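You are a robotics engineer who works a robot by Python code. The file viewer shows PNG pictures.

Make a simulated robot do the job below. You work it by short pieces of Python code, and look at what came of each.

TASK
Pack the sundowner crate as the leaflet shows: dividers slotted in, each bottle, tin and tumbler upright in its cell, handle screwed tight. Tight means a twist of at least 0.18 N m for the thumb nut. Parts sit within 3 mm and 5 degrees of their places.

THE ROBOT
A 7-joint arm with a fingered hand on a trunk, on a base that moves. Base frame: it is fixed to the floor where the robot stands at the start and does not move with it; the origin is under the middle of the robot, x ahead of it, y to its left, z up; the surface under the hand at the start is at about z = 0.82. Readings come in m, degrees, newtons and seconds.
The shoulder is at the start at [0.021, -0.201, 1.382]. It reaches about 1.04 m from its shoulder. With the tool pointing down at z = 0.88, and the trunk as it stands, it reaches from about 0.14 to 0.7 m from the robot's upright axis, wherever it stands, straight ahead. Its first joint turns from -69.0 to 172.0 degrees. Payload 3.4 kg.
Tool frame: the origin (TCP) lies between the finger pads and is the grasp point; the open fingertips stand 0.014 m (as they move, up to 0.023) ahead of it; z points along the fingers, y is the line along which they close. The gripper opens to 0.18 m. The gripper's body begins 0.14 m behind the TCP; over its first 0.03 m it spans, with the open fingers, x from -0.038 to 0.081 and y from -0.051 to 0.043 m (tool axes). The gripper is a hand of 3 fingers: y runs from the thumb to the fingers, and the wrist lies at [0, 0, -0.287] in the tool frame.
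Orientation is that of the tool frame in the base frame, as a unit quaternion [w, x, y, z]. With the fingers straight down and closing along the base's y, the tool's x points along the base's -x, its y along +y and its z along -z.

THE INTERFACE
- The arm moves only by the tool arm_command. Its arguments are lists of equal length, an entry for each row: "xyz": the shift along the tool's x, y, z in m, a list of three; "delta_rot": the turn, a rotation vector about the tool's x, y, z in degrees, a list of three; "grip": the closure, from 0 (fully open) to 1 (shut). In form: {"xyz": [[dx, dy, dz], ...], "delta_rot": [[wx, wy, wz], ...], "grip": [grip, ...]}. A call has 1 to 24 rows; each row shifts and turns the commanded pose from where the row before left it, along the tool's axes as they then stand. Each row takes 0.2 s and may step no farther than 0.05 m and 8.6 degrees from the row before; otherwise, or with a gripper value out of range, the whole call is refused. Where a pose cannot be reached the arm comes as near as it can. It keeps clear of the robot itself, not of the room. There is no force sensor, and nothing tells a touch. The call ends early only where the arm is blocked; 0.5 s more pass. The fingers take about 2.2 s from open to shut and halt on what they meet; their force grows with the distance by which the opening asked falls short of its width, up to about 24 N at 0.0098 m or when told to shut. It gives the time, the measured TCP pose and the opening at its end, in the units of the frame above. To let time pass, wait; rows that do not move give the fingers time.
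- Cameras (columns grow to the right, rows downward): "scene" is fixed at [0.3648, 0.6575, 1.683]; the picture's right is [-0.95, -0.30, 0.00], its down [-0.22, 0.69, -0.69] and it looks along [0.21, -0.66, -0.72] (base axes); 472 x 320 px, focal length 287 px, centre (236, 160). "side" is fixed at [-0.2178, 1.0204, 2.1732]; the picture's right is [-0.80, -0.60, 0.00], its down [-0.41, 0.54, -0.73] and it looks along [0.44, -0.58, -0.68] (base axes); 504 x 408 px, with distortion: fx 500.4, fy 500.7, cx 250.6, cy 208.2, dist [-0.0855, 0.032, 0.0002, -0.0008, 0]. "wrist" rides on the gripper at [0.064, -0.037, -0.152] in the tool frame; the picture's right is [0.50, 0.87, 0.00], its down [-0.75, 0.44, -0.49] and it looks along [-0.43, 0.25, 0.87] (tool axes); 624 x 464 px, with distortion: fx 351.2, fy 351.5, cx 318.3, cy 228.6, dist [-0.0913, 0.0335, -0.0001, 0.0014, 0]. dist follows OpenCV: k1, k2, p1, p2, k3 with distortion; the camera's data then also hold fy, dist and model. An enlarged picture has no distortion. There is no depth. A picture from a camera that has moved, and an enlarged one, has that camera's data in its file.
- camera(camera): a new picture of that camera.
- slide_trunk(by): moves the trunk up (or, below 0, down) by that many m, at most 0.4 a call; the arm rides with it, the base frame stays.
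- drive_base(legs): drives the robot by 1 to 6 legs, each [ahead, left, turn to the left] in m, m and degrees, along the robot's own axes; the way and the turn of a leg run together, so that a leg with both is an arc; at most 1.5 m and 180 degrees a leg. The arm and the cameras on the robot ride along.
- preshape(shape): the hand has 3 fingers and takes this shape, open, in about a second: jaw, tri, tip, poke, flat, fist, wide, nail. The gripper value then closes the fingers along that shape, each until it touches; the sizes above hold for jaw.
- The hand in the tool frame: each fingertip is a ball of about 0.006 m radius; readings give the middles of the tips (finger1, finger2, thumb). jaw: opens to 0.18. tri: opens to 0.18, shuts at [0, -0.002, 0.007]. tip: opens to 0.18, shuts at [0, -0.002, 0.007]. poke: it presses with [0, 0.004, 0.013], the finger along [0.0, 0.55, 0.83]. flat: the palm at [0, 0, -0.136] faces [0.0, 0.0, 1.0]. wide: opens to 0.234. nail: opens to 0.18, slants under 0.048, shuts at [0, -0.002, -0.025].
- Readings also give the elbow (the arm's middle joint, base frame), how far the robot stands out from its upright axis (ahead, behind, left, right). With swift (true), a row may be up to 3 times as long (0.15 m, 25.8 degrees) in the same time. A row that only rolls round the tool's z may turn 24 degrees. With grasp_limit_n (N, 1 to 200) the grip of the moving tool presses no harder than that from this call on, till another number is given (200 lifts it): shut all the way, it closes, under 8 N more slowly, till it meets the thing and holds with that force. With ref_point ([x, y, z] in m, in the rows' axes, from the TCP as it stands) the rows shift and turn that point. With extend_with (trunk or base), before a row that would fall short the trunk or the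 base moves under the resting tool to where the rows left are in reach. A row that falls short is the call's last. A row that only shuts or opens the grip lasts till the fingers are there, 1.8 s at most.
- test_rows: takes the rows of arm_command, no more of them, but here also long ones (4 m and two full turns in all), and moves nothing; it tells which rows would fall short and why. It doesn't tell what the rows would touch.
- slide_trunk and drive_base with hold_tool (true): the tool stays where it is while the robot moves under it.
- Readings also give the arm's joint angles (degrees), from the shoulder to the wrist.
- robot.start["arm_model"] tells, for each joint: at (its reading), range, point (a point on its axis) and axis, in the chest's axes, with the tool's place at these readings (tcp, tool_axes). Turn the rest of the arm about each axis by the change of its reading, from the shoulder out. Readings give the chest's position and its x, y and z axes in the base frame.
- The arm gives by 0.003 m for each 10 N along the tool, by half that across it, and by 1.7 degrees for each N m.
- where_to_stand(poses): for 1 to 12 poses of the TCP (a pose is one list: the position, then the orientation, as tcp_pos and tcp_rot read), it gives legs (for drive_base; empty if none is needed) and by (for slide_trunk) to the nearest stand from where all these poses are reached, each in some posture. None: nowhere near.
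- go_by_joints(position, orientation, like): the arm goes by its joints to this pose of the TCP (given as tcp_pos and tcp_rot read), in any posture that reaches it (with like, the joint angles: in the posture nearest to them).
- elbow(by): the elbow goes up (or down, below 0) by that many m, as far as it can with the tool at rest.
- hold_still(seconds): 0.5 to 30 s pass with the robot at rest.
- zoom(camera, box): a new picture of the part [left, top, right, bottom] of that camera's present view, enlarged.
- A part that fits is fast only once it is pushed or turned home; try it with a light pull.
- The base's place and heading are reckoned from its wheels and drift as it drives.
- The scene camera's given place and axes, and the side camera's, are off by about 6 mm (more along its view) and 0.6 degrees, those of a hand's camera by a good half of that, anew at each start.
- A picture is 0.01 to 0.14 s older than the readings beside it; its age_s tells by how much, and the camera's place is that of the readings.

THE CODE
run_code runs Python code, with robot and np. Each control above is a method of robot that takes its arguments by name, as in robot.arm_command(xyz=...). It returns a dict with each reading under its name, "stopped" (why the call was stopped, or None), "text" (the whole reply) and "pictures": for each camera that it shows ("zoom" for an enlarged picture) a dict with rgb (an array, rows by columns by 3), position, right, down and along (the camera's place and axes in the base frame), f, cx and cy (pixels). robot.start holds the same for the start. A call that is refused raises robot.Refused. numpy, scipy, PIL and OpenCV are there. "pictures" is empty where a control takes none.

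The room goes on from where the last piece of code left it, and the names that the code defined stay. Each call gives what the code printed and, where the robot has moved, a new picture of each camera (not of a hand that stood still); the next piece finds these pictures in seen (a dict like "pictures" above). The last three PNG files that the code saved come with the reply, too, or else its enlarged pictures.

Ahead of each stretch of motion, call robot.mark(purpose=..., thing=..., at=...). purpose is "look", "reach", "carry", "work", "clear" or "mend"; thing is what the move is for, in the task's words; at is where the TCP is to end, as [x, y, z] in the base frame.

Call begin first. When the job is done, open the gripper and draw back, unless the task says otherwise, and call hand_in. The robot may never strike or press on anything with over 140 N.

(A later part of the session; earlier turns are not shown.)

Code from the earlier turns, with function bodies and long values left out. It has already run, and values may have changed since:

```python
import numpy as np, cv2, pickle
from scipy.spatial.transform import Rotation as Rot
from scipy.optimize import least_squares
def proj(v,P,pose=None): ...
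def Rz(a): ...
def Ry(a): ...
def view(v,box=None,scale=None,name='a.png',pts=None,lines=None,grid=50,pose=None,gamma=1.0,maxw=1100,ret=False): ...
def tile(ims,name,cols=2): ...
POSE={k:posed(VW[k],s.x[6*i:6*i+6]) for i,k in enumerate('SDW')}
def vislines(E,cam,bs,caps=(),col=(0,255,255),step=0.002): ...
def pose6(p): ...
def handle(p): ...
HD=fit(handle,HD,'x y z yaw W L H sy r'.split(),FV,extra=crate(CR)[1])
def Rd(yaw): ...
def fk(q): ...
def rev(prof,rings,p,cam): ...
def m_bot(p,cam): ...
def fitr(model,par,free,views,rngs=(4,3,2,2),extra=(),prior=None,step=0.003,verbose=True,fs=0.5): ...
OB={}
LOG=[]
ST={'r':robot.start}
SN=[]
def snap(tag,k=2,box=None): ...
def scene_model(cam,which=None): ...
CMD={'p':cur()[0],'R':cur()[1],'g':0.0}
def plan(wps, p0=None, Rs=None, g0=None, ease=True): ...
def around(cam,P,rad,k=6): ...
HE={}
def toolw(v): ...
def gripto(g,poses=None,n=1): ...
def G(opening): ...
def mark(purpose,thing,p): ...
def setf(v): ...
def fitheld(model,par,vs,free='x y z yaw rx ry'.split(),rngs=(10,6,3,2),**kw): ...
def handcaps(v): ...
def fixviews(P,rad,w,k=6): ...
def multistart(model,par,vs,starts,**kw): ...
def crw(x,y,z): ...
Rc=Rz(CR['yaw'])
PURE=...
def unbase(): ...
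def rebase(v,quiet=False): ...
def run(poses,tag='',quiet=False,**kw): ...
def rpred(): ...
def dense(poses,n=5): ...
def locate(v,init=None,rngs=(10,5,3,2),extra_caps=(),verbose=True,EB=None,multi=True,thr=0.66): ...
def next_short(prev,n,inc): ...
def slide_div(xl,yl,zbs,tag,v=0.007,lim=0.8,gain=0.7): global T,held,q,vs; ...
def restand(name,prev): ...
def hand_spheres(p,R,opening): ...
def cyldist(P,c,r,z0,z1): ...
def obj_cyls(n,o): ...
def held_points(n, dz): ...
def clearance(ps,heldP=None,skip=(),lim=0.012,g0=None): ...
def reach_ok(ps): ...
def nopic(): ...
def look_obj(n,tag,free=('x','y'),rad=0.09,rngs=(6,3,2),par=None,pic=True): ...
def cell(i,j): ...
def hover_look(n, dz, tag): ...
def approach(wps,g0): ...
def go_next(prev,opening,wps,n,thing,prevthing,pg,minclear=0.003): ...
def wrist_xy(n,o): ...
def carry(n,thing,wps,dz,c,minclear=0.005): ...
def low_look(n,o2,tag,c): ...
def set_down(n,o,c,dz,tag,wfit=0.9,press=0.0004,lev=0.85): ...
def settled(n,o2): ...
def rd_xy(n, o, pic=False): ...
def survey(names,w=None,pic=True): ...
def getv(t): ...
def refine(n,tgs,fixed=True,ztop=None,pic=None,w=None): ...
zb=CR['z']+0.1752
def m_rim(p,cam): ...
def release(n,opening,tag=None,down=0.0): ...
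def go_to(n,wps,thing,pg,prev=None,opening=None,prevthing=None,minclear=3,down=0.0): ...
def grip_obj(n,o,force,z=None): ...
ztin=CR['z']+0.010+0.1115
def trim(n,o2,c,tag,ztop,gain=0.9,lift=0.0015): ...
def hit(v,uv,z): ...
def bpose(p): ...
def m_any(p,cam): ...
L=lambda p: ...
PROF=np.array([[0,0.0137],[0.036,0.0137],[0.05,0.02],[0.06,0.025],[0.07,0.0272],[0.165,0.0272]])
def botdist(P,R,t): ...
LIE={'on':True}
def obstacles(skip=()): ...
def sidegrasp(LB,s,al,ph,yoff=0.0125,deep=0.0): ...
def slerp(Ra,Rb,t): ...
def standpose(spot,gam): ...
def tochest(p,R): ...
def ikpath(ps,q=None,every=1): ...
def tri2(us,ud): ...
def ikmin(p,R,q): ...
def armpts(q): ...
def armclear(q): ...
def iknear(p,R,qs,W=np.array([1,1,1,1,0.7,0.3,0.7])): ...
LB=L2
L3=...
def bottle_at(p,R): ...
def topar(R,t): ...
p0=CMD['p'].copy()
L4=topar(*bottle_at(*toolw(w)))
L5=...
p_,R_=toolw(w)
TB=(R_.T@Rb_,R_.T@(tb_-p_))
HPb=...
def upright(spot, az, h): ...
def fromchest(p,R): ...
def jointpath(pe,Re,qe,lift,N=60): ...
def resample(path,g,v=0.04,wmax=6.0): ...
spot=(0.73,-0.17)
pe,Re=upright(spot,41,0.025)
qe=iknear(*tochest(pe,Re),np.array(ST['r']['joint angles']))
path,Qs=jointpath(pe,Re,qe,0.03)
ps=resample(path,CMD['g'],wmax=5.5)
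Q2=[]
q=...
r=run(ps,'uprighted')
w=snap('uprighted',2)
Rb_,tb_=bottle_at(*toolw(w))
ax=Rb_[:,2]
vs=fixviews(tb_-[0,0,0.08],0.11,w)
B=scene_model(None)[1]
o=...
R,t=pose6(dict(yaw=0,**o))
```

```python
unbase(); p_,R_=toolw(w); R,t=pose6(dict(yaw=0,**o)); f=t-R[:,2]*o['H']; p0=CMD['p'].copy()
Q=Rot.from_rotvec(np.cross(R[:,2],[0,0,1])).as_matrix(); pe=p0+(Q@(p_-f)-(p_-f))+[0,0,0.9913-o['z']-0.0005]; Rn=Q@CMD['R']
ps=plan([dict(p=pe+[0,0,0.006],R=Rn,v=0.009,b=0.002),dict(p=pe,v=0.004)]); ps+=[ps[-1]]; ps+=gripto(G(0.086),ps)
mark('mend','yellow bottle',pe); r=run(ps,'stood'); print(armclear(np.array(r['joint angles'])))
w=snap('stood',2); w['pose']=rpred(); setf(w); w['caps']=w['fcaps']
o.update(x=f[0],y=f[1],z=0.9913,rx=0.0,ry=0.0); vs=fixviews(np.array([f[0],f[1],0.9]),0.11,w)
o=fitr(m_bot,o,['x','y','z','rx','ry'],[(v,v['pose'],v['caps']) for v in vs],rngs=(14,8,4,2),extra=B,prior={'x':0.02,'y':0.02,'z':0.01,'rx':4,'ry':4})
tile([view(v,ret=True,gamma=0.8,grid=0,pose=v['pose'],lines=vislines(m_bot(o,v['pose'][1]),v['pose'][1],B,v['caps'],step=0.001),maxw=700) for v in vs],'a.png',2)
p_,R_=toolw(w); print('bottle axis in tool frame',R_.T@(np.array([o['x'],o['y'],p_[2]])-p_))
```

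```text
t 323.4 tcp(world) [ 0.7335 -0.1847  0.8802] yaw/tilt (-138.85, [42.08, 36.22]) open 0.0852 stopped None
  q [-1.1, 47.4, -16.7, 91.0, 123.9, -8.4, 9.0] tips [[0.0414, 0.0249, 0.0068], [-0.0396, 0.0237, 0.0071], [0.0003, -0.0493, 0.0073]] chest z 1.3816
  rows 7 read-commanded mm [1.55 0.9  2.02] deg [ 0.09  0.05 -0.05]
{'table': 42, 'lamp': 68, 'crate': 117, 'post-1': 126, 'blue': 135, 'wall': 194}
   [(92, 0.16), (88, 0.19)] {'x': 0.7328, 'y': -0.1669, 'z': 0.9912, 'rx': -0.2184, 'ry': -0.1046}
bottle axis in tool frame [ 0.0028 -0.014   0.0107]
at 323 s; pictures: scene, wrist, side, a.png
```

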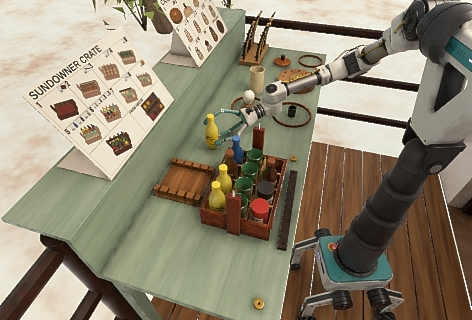

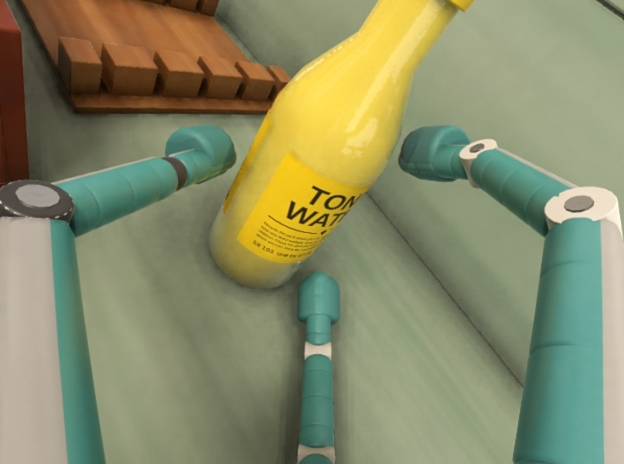

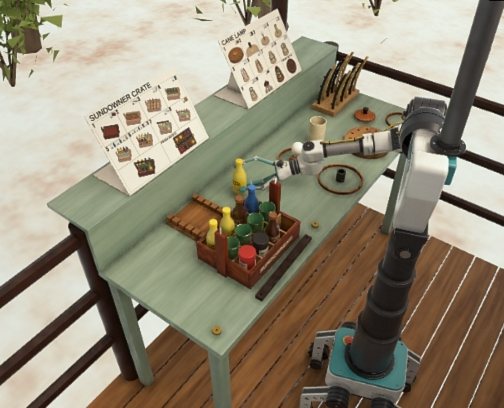

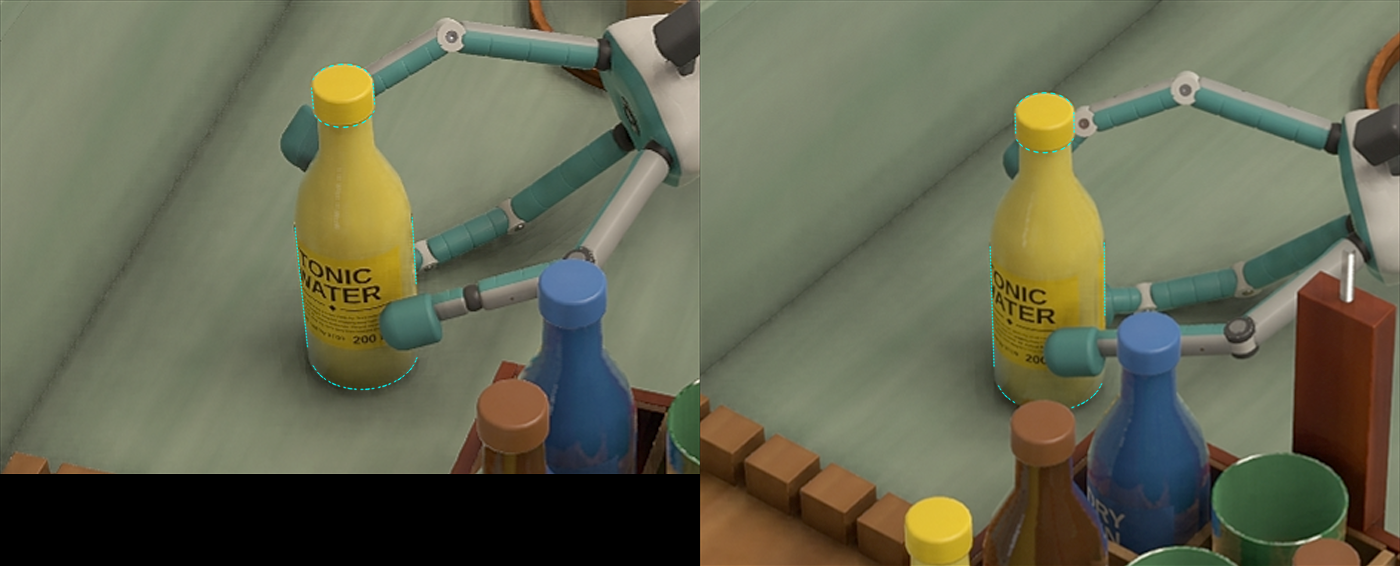

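```python
OB['yelB']={**o,'z':0.9913,'rx':0.0,'ry':0.0,'held':False}; unbase(); p0=CMD['p'].copy(); R0_=CMD['R'].copy(); Rt_=Rd(-105); bp=np.array([o['x'],o['y'],0])
back=np.array([-R0_[0,2],-R0_[1,2],0])
wps=[dict(p=p0+back*0.012+[0,0,0.010]-R0_[:,1]*0.001,g=G(0.10),v=0.008,b=0.004),dict(p=p0+back*0.05+[0,0,0.05],v=0.022,b=0.015),
     dict(p=bp+back*0.085+[0,-0.005,1.0],R=slerp(R0_,Rt_,0.4),w=7,b=0.03),dict(p=bp+back*0.03+[0,0,1.06],R=slerp(R0_,Rt_,0.85),g=G(0.078),w=7,b=0.02),dict(p=bp+[0,0,1.02],R=Rt_,w=7,b=0.012,v=0.03),dict(p=bp+[0,0,0.975],v=0.018)]
ps=plan(wps); res=clearance(ps); ok=reach_ok(ps)
q=np.array(ST['r']['joint angles']); Q2=[]
for p,R,_ in dense(ps,3): q=ikmin(*tochest(p,R),q); Q2.append(q)
print(np.array(Q2)[2::9].round(0),Q2[-1].round(0)); print({k:min(armclear(x)[k] for x in Q2[::3]) for k in('table','lamp','post-1','blue')})
if ok and len(ps)<=24 and all(v[0]>4 or v[1]==0 for v in res.values()):
    mark('mend','yellow bottle',bp+[0,0,0.918]); r=run(ps,'overyelB')
    w=snap('overyelB',2); o=rd_xy('yelB',OB['yelB'],True)
```

```text
rows 20 clearance mm (row): {'hand-yelB': (3.1, 0), 'hand-table': (3.6, 0)}
[[  -2.   46.  -14.   90.  124.  -11.    8.]
 [  -9.   53.  -11.   98.  127.   -7.   10.]
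 [  30.   81.  -63.  108.  154.    4.    5.]
 [ 133.   59. -171.  106.  193.   -2.  -10.]
 [ 133.   26. -182.   98.  198.  -18.    6.]
 [ 123.    6. -187.   80.  191.  -39.   20.]
 [ 113.    3. -187.   70.  188.  -44.   24.]] [ 112.    3. -187.   69.  188.  -43.   24.]
{'table': 36, 'lamp': 56, 'post-1': 132, 'blue': 141}
t 329.2 tcp(world) [ 0.7321 -0.1669  0.9769] yaw/tilt (-104.92, [0.14, -0.18]) open 0.0781 stopped None
  q [52.3, 38.6, -46.8, 83.5, 58.3, -101.8, 65.0] tips [[0.0394, 0.023, 0.0071], [-0.0399, 0.0233, 0.0068], [-0.0008, -0.0451, 0.0071]] chest z 1.3816
  rows 20 read-commanded mm [-0.68 -0.1   1.91] deg [-0.18 -0.14  0.08]
  part minus tool mm (wrist) [0.7 0.2] (fixed cameras) [0.7 0.1]
at 329 s; pictures: scene, wrist, side, b.png
```

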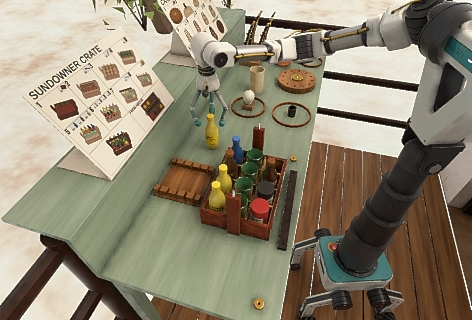

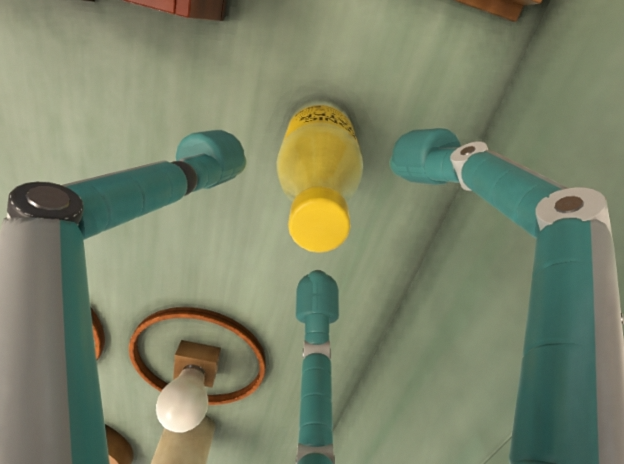

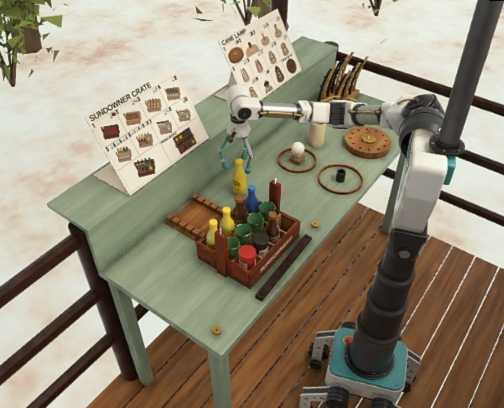

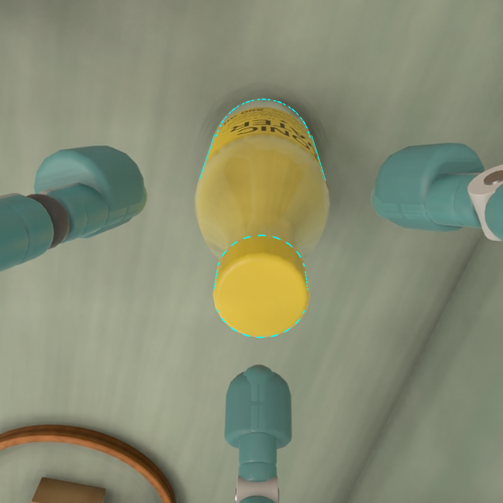

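```python
c=cell(0,0); O=obstacles(('yelB',))
for yaw in(-100,-105,-110):
    C,Rr=hand_spheres(np.array([c[0],c[1],0.9283]),Rd(yaw),0.068); print(yaw,{k:round((f(C)-Rr).min()*1000,1) for k,f in O.items() if (f(C)-Rr).min()<0.02})
pg=np.array([o['x'],o['y'],0.9183]); ps=plan([dict(p=pg,v=0.016,g=G(0.074))]); ps+=gripto(1.0,ps)
ps+=plan([dict(p=pg+[0,0,0.03],v=0.012)],p0=pg,g0=1.0)
mark('mend','yellow bottle',pg); r=run(ps,'gripyelB2',grasp_limit_n=16); OB['yelB']['held']=True; ST['heldopen']=r['opening']+0.003; dz=0.9913-0.9183
```

```text
-100 {'crate': np.float64(10.2), 'tumA': np.float64(16.9), 'tumB': np.float64(18.4), 'brA': np.float64(10.9)}
-105 {'crate': np.float64(10.2), 'tumA': np.float64(16.8), 'tumB': np.float64(14.2), 'brA': np.float64(14.9)}
-110 {'crate': np.float64(10.2), 'tumA': np.float64(17.3), 'tumB': np.float64(10.1), 'brA': np.float64(18.9)}
t 333.0 tcp(world) [ 0.735  -0.1673  0.947 ] yaw/tilt (-104.92, [0.14, -0.18]) open 0.0499 stopped None
  q [51.2, 38.1, -48.4, 81.1, 57.4, -98.4, 64.1] tips [[0.0267, 0.0158, 0.0066], [-0.0264, 0.0158, 0.0081], [-0.0001, -0.0292, 0.0061]] chest z 1.3807
  rows 10 read-commanded mm [ 1.48 -0.59  0.63] deg [-0.18 -0.14  0.08]
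at 333 s; pictures: scene, wrist, side
```

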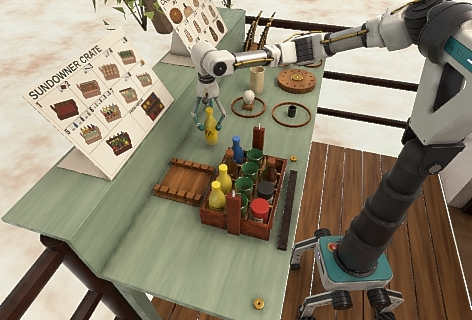

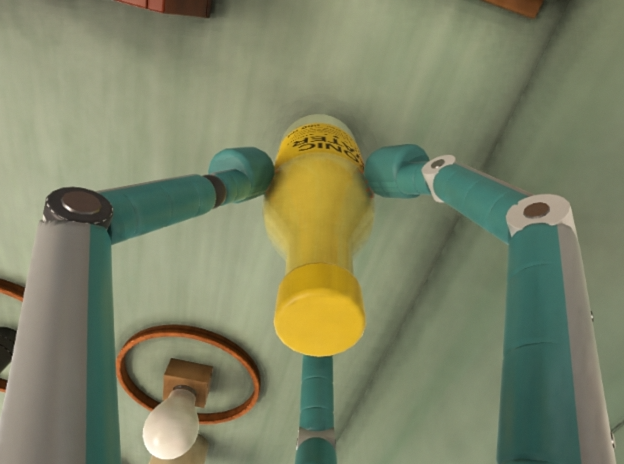

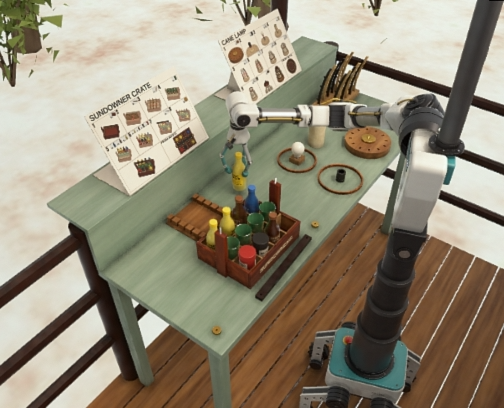

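```python
zh=0.919+OB['yelB']['H']-dz; p0=PURE['p'].copy()
wps=[dict(p=[p0[0]-0.004,p0[1]+0.005,1.06],v=0.032,b=0.04),dict(p=[0.68,-0.09,1.135],v=0.035,b=0.04),dict(p=[0.58,-0.04,1.14],v=0.035,b=0.04),dict(p=[0.485,-0.045,1.135],v=0.03,b=0.025),dict(p=[c[0],c[1],1.09],v=0.025,b=0.02),dict(p=[c[0],c[1],zh],v=0.018)]
o=carry('yelB','yellow bottle',wps,dz,c)
```

```text
rows 21 clearance mm (row): {}
t 337.6 tcp(world) [ 0.4512 -0.0639  1.0103] yaw/tilt (-104.92, [0.05, -0.24]) open 0.0495 stopped None
  q [67.9, 50.3, -82.0, 135.9, 73.2, -94.1, 118.9] tips [[0.0267, 0.0158, 0.0066], [-0.0256, 0.0167, 0.007], [-0.0001, -0.0292, 0.0061]] chest z 1.3793
  rows 21 read-commanded mm [-0.19 -1.35 -0.33] deg [-0.24 -0.05  0.08]
  wrist fit score 0.75 of 679
   [(64, 0.48), (64, 0.54), (69, 0.44)] {'x': 0.4521, 'y': -0.0636, 'z': 1.0835, 'rx': -0.0047, 'ry': 0.2213}
  tool (vision) [ 0.4512 -0.065   1.0098] (-104.88, [0.31, -0.05]) minus commanded: mm [-0.13 -2.47 -0.92] deg [-0.05 -0.31  0.12]
  top local [ -70.9 -109.   257.7] foot local [ -71.6 -109.    93. ] tilt -0.0 0.22
at 338 s; pictures: scene, wrist, side, a.png
```

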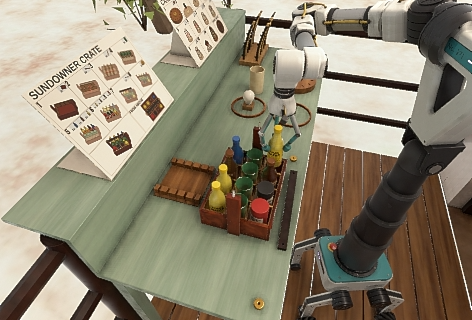

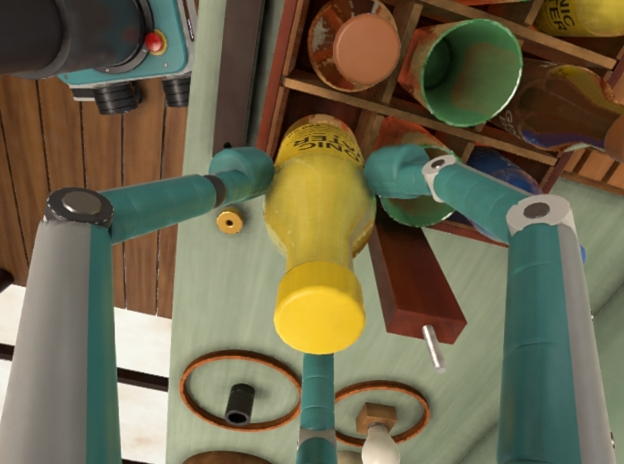

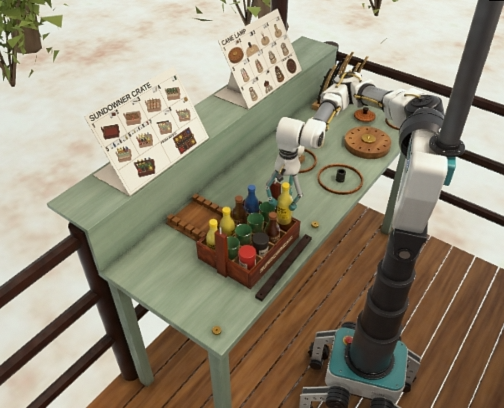

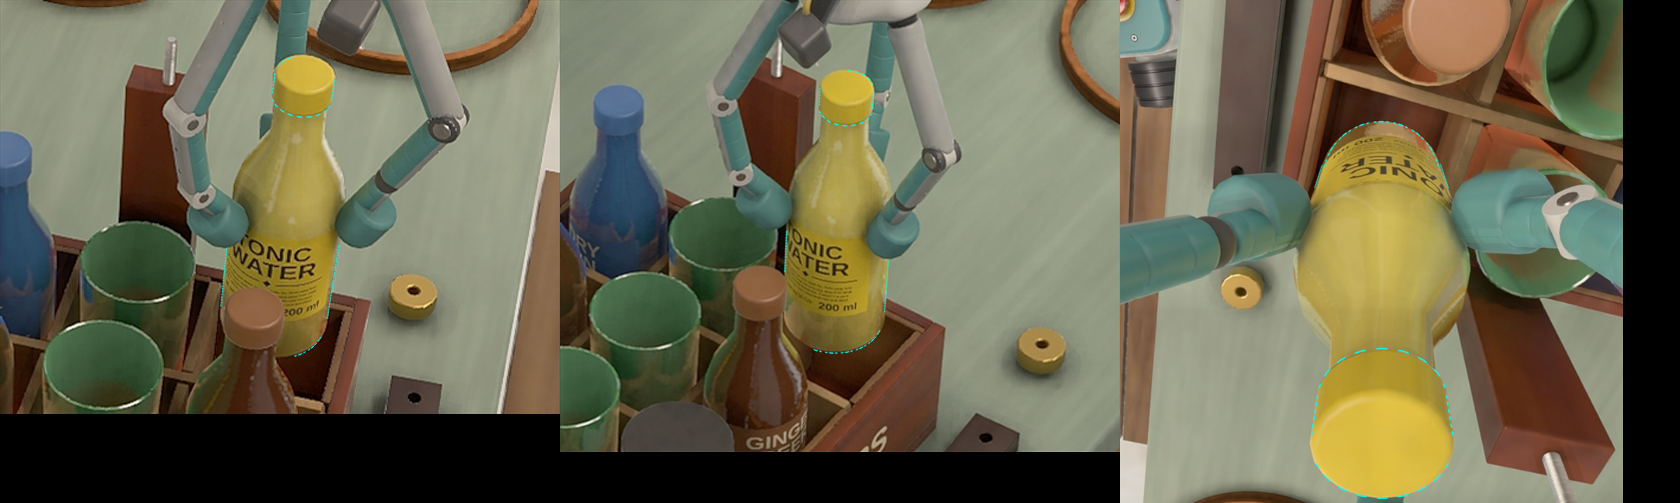

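```python
dz=o['z']-CMD['p'][2]; print(dz)
o2=set_down('yelB',o,c-np.array([0.0005,0,0]),dz,'downyelB',press=0.0,wfit=1.0)
o1=refine('brA',['hoveryelB','downyelB'],ztop=zb); o1=refine('black',['hoverbrA','downbrA'],ztop=ztin+0.0005)
```

```text
0.0737113691339033
  tips [[0.0267, 0.0158, 0.0066], [-0.0256, 0.0167, 0.007], [-0.0001, -0.0292, 0.0061]]
  wrist fit score 0.72 of 359
   [(32, 0.32), (28, 0.39), (56, 0.24)] {'x': 0.4519, 'y': -0.063, 'z': 1.0007, 'rx': 0.3465, 'ry': 0.2581}
  tool (vision) [ 0.4509 -0.0636  0.9275] (-104.89, [0.28, 0.2]) minus commanded: mm [ 0.55 -2.04 -0.15] deg [ 0.21 -0.1   0.11]
  top local [ -71.1 -108.4  175. ] foot local [ -71.9 -107.4   10.3] tilt 0.35 0.26 tool local [ -72.1 -109.   101.7] cell [ -72.2 -108.     0. ]
brA [-70.5 -38.1 175.2] error [ 1.2 -2.1] 2.4 [('scene', [-70.5, -37.5]), ('side', [-70.1, -38.3]), ('hoveryelB', [-70.5, -37.9]), ('downyelB', [-70.5, -38.1])]
black [-71.9  34.2 122. ] error [-0.2 -1.8] 1.8 [('scene', [-71.8, 34.4]), ('side', [-71.6, 34.2]), ('hoverbrA', [-72.5, 34.3]), ('downbrA', [-72.0, 34.1])]
at 339 s; pictures: scene, wrist, side, a.png
```

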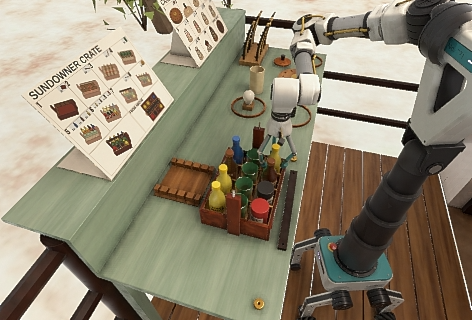

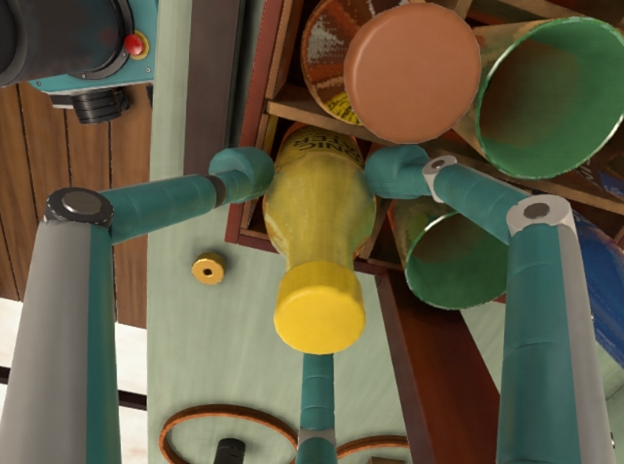

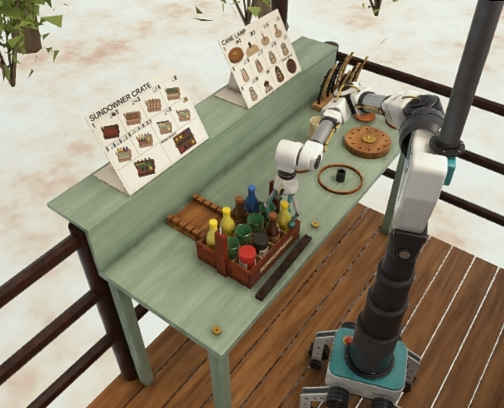

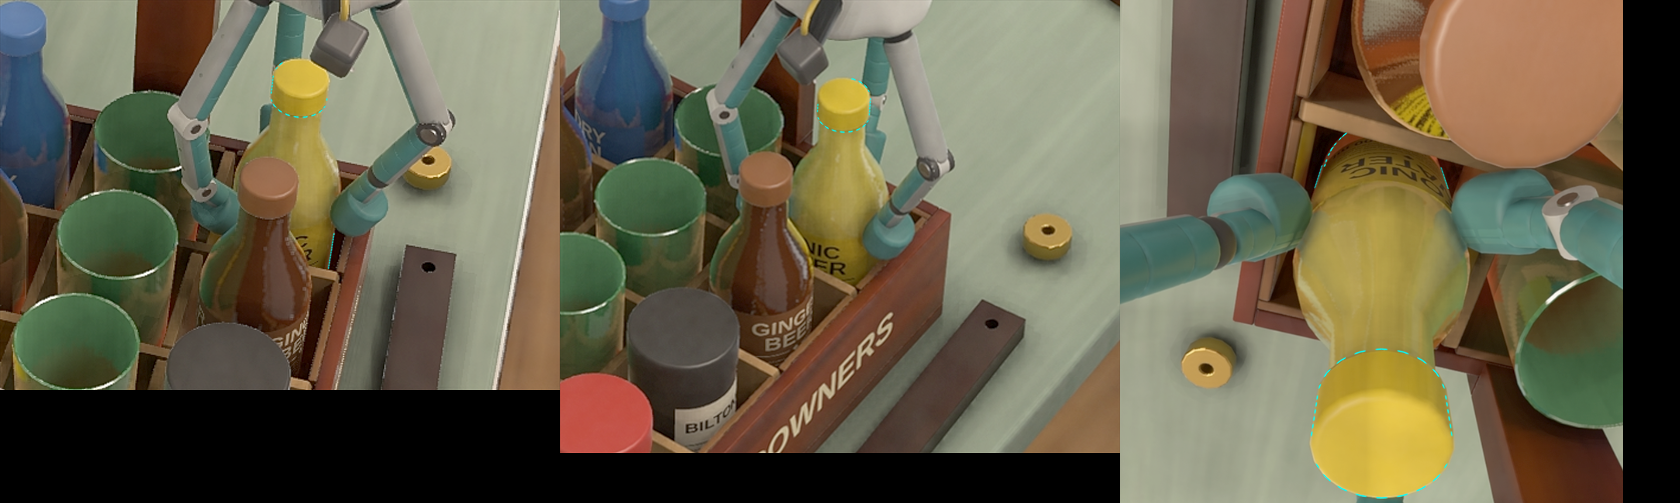

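```python
def m_stud(p,cam): return rev([((p['r'],-0.021),(p['r'],-0.002))],[(p['r']-0.0003,0,'far')],p,cam)
STUD={}
wl=SN[-1]
for s in(1,-1):
    P0=crw(0,s*0.154,0.2236); o=dict(x=P0[0],y=P0[1],z=P0[2],r=0.003)
    vs=[]; 
    for cam,key in(('scene','S'),('side','D')):
        v=around(cam,P0,0.03,6); v['pose']=POSE[key]; v['caps']=handcaps(wl); v['tag']=cam; vs.append(v)
    for v in SN:
        if v.get('score',0)>0.7 and 'pose' in v and v['tag'].startswith(('hover','down','fixB','stand')):
            uv=proj(v,np.array([P0,P0-[0,0,0.025]]),v['pose']); d=(P0-v['pose'][1])
            if (uv>20).all() and (uv<np.array(v['rgb'].shape[1::-1])-20).all() and np.linalg.norm(d)<0.33 and d[2]<-0.04:
                v=dict(v); v['caps']=v['fcaps']; vs.append(v)
    o1=fitr(m_stud,o,['x','y','z','r'],[(v,v['pose'],v['caps']) for v in vs],rngs=(6,4,3,2),prior={'x':0.01,'y':0.01,'z':0.01,'r':0.001},step=0.001)
    print([v['tag'] for v in vs]); print('stud',s,'local',L(np.array([o1['x'],o1['y'],o1['z']])),(Rc.T@(np.array([o1['x'],o1['y'],o1['z']])-crw(0,0,0))*1000).round(2),'r',o1['r']); STUD[s]=o1; STUD['v%d'%s]=vs
ims=[]
for s in(1,-1):
    o1=STUD[s]
    for v in STUD['v%d'%s][:2]+STUD['v%d'%s][-6:]:
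        uv=proj(v,np.array([[o1['x'],o1['y'],o1['z']-0.012]]),v['pose'])[0]; h=0.022*v['f']/np.linalg.norm(v['pose'][1]-[o1['x'],o1['y'],o1['z']])*1.2
        ims.append(view(v,[uv[0]-h,uv[1]-h,uv[0]+h,uv[1]+h],ret=True,grid=0,pose=v['pose'],lines=vislines(m_stud(o1,v['pose'][1]),v['pose'][1],[],v['caps'],step=0.001),maxw=400))
tile(ims,'a.png',4)
```

```text
[(46, 0.34), (46, 0.46), (0, 0), (46, 0.2), (42, 0.13), (0, 0), (46, 0.32), (44, 0.13), (45, 1.17), (3, 0.1)] {'x': 0.5204, 'y': 0.2001, 'z': 1.0509, 'r': 0.003}
['scene', 'side', 'hoverS2', 'standA2', 'hovertumC', 'hovertumD', 'hoveryelA', 'hoveryelC', 'downyelC', 'hoverred']
stud 1 local [  0.  154.  225.2] [  0.   153.97 225.15] r 0.003005654995211923
   [(45, 0.4), (0, 0), (30, 0.14), (2, 1.61), (2, 1.53), (35, 0.28), (0, 0), (0, 0), (46, 0.19), (40, 0.58), (0, 0), (35, 0.37)] {'x': 0.5235, 'y': -0.1078, 'z': 1.0494, 'r': 0.003}
['scene', 'side', 'hovertumB', 'hovertumA', 'hovertumA2', 'hoverbrB', 'hoverblue', 'downblue', 'standB', 'fixB', 'hoverbrA', 'hoveryelB']
stud -1 local [   0.  -153.9  223.7] [   0.04 -153.94  223.67] r 0.0029713142864247243
at 339 s; pictures: a.png
```

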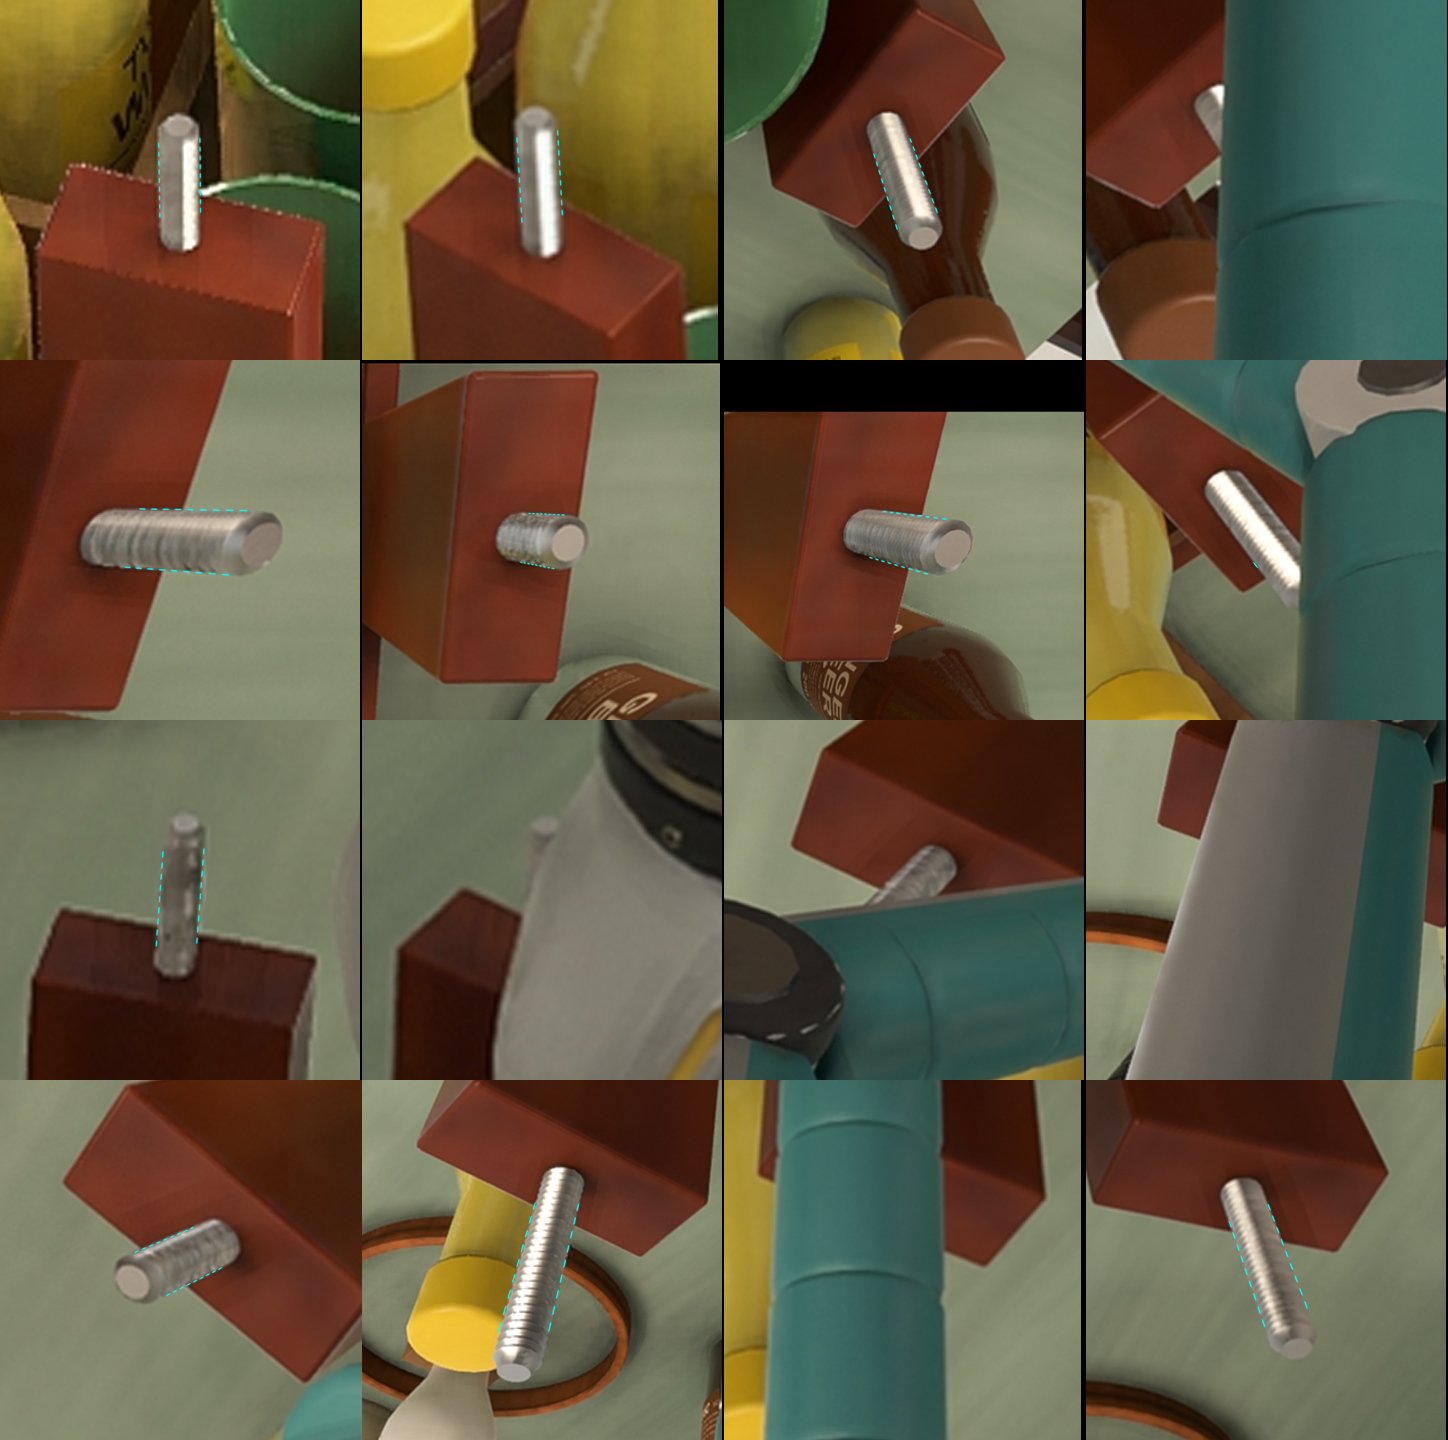

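```python
print(HD)
settled('yelB',o2); OB['yelB']['z']=zb; OB['brA'].update(zip('xy',crw(-0.0705,-0.038,0)[:2]))
O=obstacles()
for tau in(0,3,4):
  for op,off in((0.10,-0.004),(0.112,-0.0075),(0.125,-0.011)):
    yaw=2.0; R=Rz(yaw)@Ry(-tau)@Rd(-90); cen=np.array([HD['x'],HD['y'],0.8258+0.009])+Rz(HD['yaw'])@[off,0,0]; p=cen-R[:,2]*0.007
    C,Rr=hand_spheres(p,R,op); print(tau,op,off,R[:,2].round(3),{k:round((f(C)-Rr).min()*1000,1) for k,f in O.items() if (f(C)-Rr).min()<0.015})
nopic()
```

```text
{'x': 0.36640013276991584, 'y': 0.047795133570128746, 'z': 0.8396879084527566, 'yaw': 3.034694403624262, 'W': 0.027939751359573956, 'L': 0.3352916426900533, 'H': 0.014103724772913257, 'sy': 0.15389959529344097, 'r': 0.003496667977343444}
0 0.1 -0.004 [ 0.  0. -1.] {'crate': np.float64(-1.6), 'handle': np.float64(2.9), 'table': np.float64(2.8)}
0 0.112 -0.0075 [ 0.  0. -1.] {'crate': np.float64(0.8), 'handle': np.float64(2.4), 'table': np.float64(2.8)}
0 0.125 -0.011 [ 0.  0. -1.] {'crate': np.float64(3.2), 'handle': np.float64(2.0), 'table': np.float64(2.8)}
3 0.1 -0.004 [ 0.052  0.002 -0.999] {'crate': np.float64(2.0), 'handle': np.float64(2.9), 'table': np.float64(4.3)}
3 0.112 -0.0075 [ 0.052  0.002 -0.999] {'crate': np.float64(4.4), 'handle': np.float64(2.3), 'table': np.float64(4.4)}
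3 0.125 -0.011 [ 0.052  0.002 -0.999] {'crate': np.float64(6.4), 'handle': np.float64(2.0), 'table': np.float64(4.6)}
4 0.1 -0.004 [ 0.07   0.002 -0.998] {'crate': np.float64(3.2), 'handle': np.float64(2.9), 'table': np.float64(4.8)}
4 0.112 -0.0075 [ 0.07   0.002 -0.998] {'crate': np.float64(5.6), 'handle': np.float64(2.3), 'table': np.float64(5.0)}
4 0.125 -0.011 [ 0.07   0.002 -0.998] {'crate': np.float64(7.1), 'handle': np.float64(1.9), 'table': np.float64(5.2)}
at 339 s; pictures: none, as the robot has not moved
```

```python
def hgrasp(HD,tau=3,off=-0.007,yaw=2.0,zb_=0.0088):
    R=Rz(yaw)@Ry(-tau)@Rd(-90); cen=np.array([HD['x'],HD['y'],0.8258+zb_])+Rz(HD['yaw'])@[off,0,0]; return cen-R[:,2]*0.007,R
pg,Rg=hgrasp(HD); pre=pg-Rg[:,2]*0.055; p0=PURE['p'].copy()
wps=[dict(p=p0+[0,0,0.03],v=0.011,b=0.004),dict(p=[p0[0]-0.002,p0[1]+0.002,1.045],v=0.03,b=0.012),dict(p=[0.40,0.0,1.05],R=slerp(PURE['R'],Rg,0.6),b=0.03,v=0.035),dict(p=[0.352,0.046,1.02],R=Rg,g=G(0.09),b=0.025,v=0.035),dict(p=pre+[-0.002,0,0.04],g=G(0.112),v=0.035,b=0.01),dict(p=pre,v=0.022)]
sv=dict(CMD); unbase(); CMD['g']=G(0.068); ps=plan(wps); res=clearance(ps); ok=reach_ok(ps); CMD.update(sv)
if ok and all(v[0]>4 or v[1]<=2 for v in res.values()):
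    mark('clear','yellow bottle',p0+[0,0,0.11]); release('yelB',0.068)
    mark('reach','handle',pg); r=run(plan(wps),'prehandle')
    w=snap('prehandle',2); locate(w,init=rpred()); rebase(w)
    HD['held']=True; vs=fixviews(np.array([HD['x'],HD['y'],0.84]),0.18,w)+[w]
    H1=fitheld(handle,HD,vs,free=['x','y','yaw'],rngs=(4,2)); HD['held']=False
    view(w,gamma=0.7,grid=0,pose=w['pose'],lines=vislines(scene_model(None)[0],w['pose'][1],scene_model(None)[1],w['caps'],step=0.002),maxw=1100)
```

```text
rows 15 clearance mm (row): {'hand-crate': (9.4, 14), 'hand-yelB': (5.6, 2)}
t 344.3 tcp(world) [0.3576 0.0458 0.8973] yaw/tilt (-88.27, [3.08, -0.12]) open 0.1119 stopped None
  q [60.1, 29.4, -98.5, 128.7, 52.4, -91.0, 119.6] tips [[0.0536, 0.031, 0.0079], [-0.0541, 0.0315, 0.0076], [0.0006, -0.0628, 0.008]] chest z 1.3812
  rows 15 read-commanded mm [ 1.42 -1.53  0.73] deg [-0.21 -0.08 -0.28]
  wrist fit score 0.75 of 724
  tool (vision) [0.3579 0.0438 0.896 ] (-88.19, [2.98, 0.09]) minus commanded: mm [ 1.77 -3.5  -0.57] deg [-0.01  0.02 -0.19]
  n/med px: [(338, 0.11), (487, 0.17), (432, 0.2)]
   {'x': (0.3663, 0.0), 'y': (0.0478, 0.0), 'yaw': (3.0299, 0.0058)}
at 344 s; pictures: scene, wrist, side, a.png
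```

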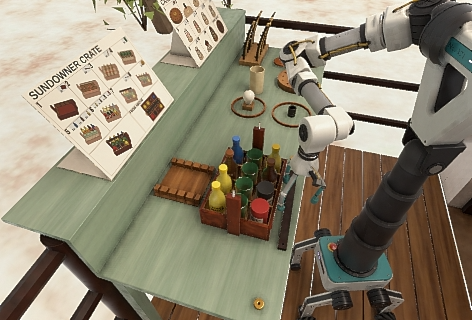

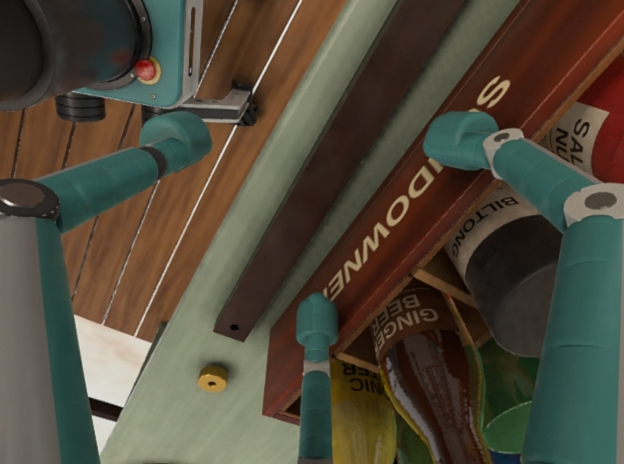

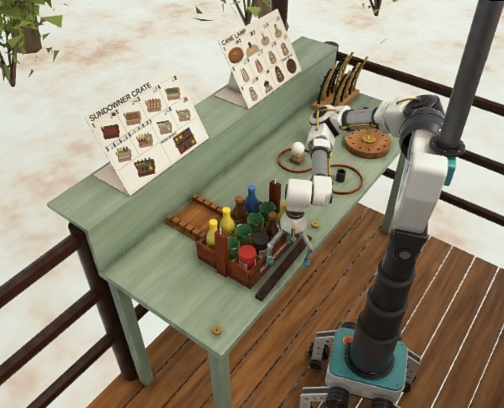

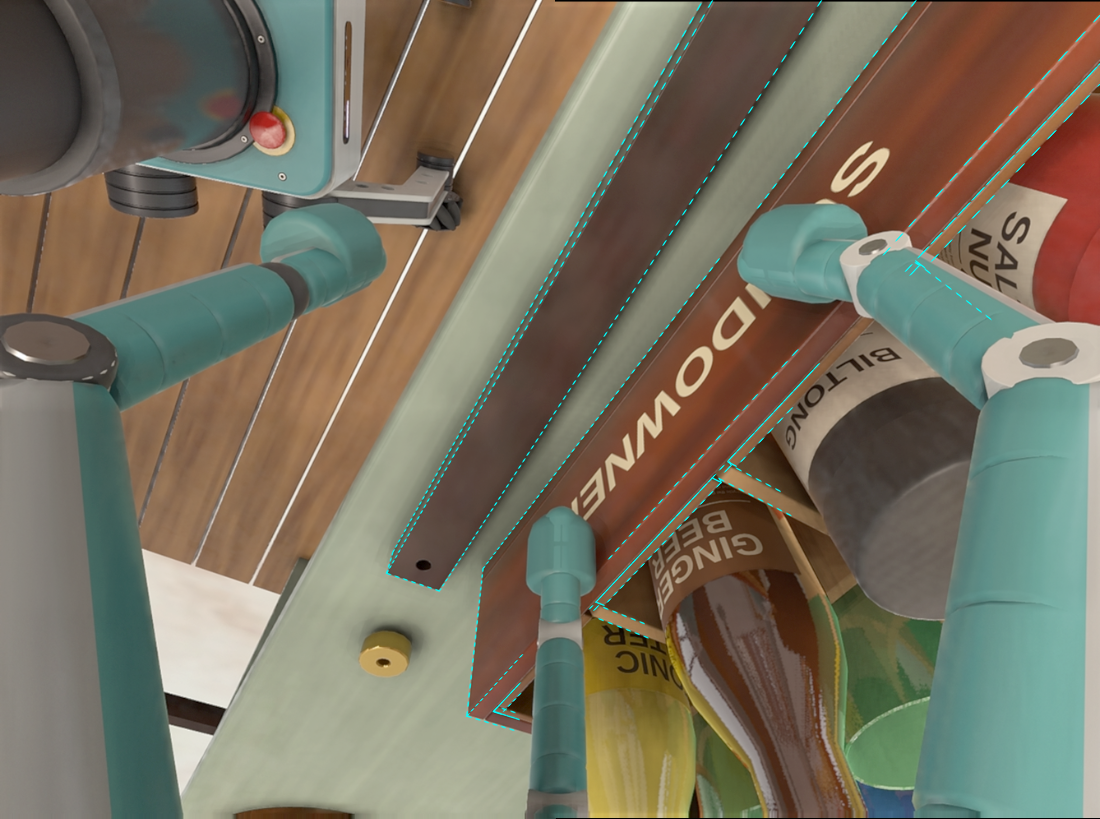

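```python
HD.update(x=H1['x'],y=H1['y'],yaw=H1['yaw']); pg,Rg=hgrasp(HD)
ps=plan([dict(p=pg-Rg[:,2]*0.045,R=Rg,v=0.011,b=0.003),dict(p=pg,v=0.011)]); res=clearance(ps)
assert all(v[0]>1.5 for v in res.values())
ps+=[(pg,Rg,G(x)) for x in(0.10,0.088)]+[(pg+[0.001*k,0,0],Rg,G(x)) for k,x in enumerate((0.076,0.064,0.052,0.040),1)]+[(pg+[0.004,0,0],Rg,G(0.028))]
mark('reach','handle',pg); r=run(ps,'griphandle',grasp_limit_n=20)
HD['held']=True; w=snap('griphandle',2); locate(w,init=rpred()); rebase(w)
vs=fixviews(np.array([HD['x'],HD['y'],0.84]),0.18,w)+[w]
H2=multistart(handle,HD,vs,[{'x':-0.007},{'x':-0.010},{'x':-0.013}],rngs=(10,6,3,2)); print({k:round(H2[k],4) for k in 'x y z yaw rx ry'.split()})
view(w,gamma=0.7,grid=0,pose=w['pose'],lines=vislines(handle(H2)[0],w['pose'][1],handle(H2)[1],w['caps'],step=0.002),maxw=1100)
```

```text
rows 7 clearance mm (row): {'hand-crate': (4.0, 6), 'hand-handle': (2.6, 6), 'hand-table': (4.2, 6)}
t 349.1 tcp(world) [0.3615 0.0499 0.8417] yaw/tilt (-87.7, [3.16, -0.03]) open 0.0337 stopped None
  q [56.5, 28.2, -101.9, 121.9, 47.2, -85.6, 116.9] tips [[0.0039, 0.0109, 0.0033], [-0.0061, 0.0109, 0.0027], [-0.0009, -0.0234, 0.0053]] chest z 1.3815
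  rows 14 read-commanded mm [ 0.32 -1.   -0.49] deg [-0.15 -0.14  0.11]
  wrist fit score 0.56 of 306
  tool (vision) [0.3608 0.0488 0.842 ] (-87.69, [2.74, 0.21]) minus commanded: mm [-0.41 -2.07 -0.12] deg [0.08 0.28 0.13]
Traceback (most recent call last):
  File "code157", line 8, in <module>
    H2=multistart(handle,HD,vs,[{'x':-0.007},{'x':-0.010},{'x':-0.013}],rngs=(10,6,3,2)); print({k:round(H2[k],4) for k in 'x y z yaw rx ry'.split()})
  File "code34", line 12, in multistart
    q=fitheld(model,{**par,**{k:par[k]+x for k,x in s.items()}},vs,verbose=False,**kw)
  File "code30", line 8, in fitheld
    return fit(model,par,free,[(v,v['pose'],v['caps']) for v in vs],rngs=rngs,extra=scene_model(None)[1],step=0.002,prior={k:(0.02 if k in 'xyz' else 5) for k in free},**kw)
  File "code12", line 13, in fit
    s=least_squares(f,np.array([par[k] for k in free])/sc,loss='cauchy',f_scale=fs)
                                ~~~^^^
KeyError: 'rx'
at 349 s; pictures: scene, wrist, side, 1914_zoom.png, 1915_zoom.png, 1916_zoom.png
```

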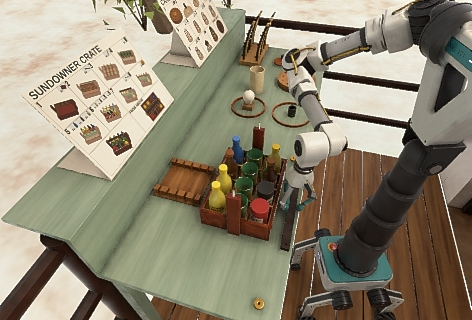

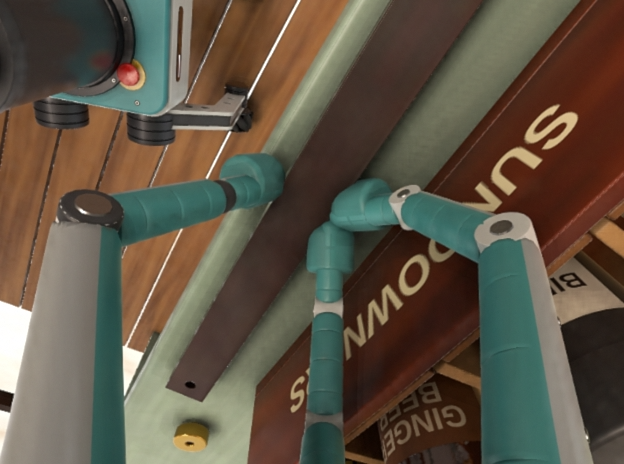

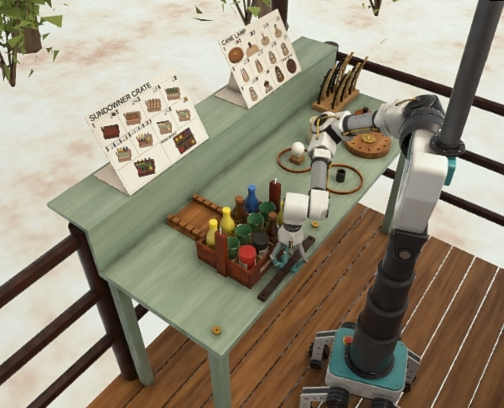

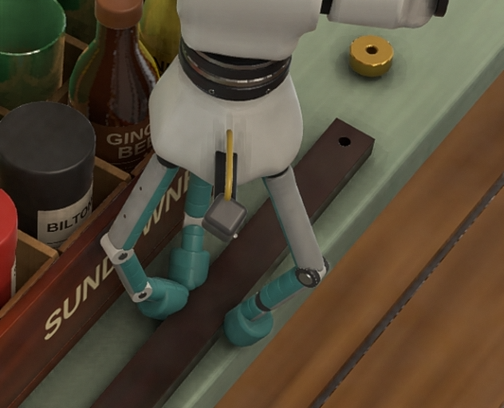

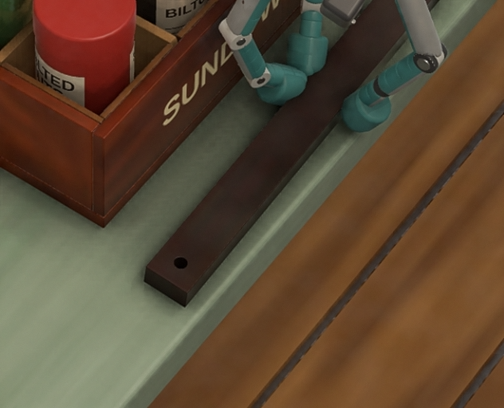

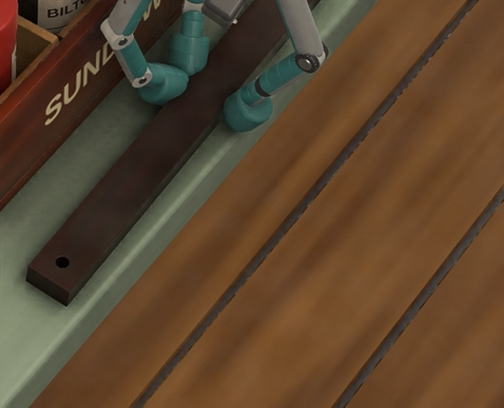

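```python
HD.update(rx=0.0,ry=0.0)
H2=multistart(handle,HD,vs,[{'x':-0.007},{'x':-0.010},{'x':-0.013}],rngs=(10,6,3,2)); print({k:round(H2[k],4) for k in 'x y z yaw rx ry'.split()})
p_,R_=toolw(w); Rh,th=pose6(H2); print('tips in bar frame mm',((p_+w['tips']@R_.T-th)@Rh*1000).round(1))
ims=[view(w,[350,200,950,700],ret=True,gamma=0.6,grid=0,pose=w['pose'],lines=vislines(handle(H2)[0],w['pose'][1],handle(H2)[1],w['caps'],step=0.002),maxw=700)]
for v in vs[:2]:
    uv=proj(v,p_[None],v['pose'])[0]; ims.append(view(v,[uv[0]-130,uv[1]-130,uv[0]+130,uv[1]+130],ret=True,gamma=0.6,grid=0,pose=v['pose'],lines=vislines(handle(H2)[0],v['pose'][1],handle(H2)[1],v['caps'],step=0.002),maxw=650))
tile(ims,'a.png',3)
print([(t,l['opening'],l['fingertips']) for t,l in LOG if 'grip' in t.lower()][:8])
```

```text
{'x': 0.3538, 'y': 0.0464, 'z': 0.8413, 'yaw': 1.852, 'rx': -0.1791, 'ry': -6.1306}
tips in bar frame mm [[ 17.8   6.1  -4. ]
 [ 17.9  -3.9  -3.4]
 [-16.5   1.1  -4. ]]
[('regripL2', 0.0295, [[0.0176, 0.01, 0.0069], [-0.0175, 0.0104, 0.0073], [0.0001, -0.0214, 0.0075]]), ('griptumC', 0.0518, [[0.0267, 0.0171, 0.0068], [-0.028, 0.0156, 0.0072], [0.0, -0.0303, 0.0062]]), ('griptumD', 0.052, [[0.0271, 0.0162, 0.007], [-0.0272, 0.0169, 0.0064], [-0.0003, -0.0313, 0.0061]]), ('griptumB', 0.0522, [[0.0267, 0.0165, 0.0074], [-0.0287, 0.0178, 0.0077], [0.0005, -0.0304, 0.0059]]), ('griptumA', 0.053, [[0.0268, 0.0171, 0.0066], [-0.0271, 0.0155, 0.0066], [-0.0003, -0.032, 0.0064]]), ('gripyelA', 0.022, [[0.0128, 0.0085, 0.0061], [-0.0137, 0.0083, 0.0069], [-0.0001, -0.0152, 0.0067]]), ('gripyelC', 0.0211, [[0.0122, 0.0063, 0.007], [-0.014, 0.0086, 0.0068], [0.0003, -0.0155, 0.0057]]), ('gripbrB', 0.0212, [[0.0131, 0.0091, 0.0065], [-0.0137, 0.0082, 0.0067], [-0.0001, -0.014, 0.0054]])]
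at 349 s; pictures: none, as the robot has not moved
```

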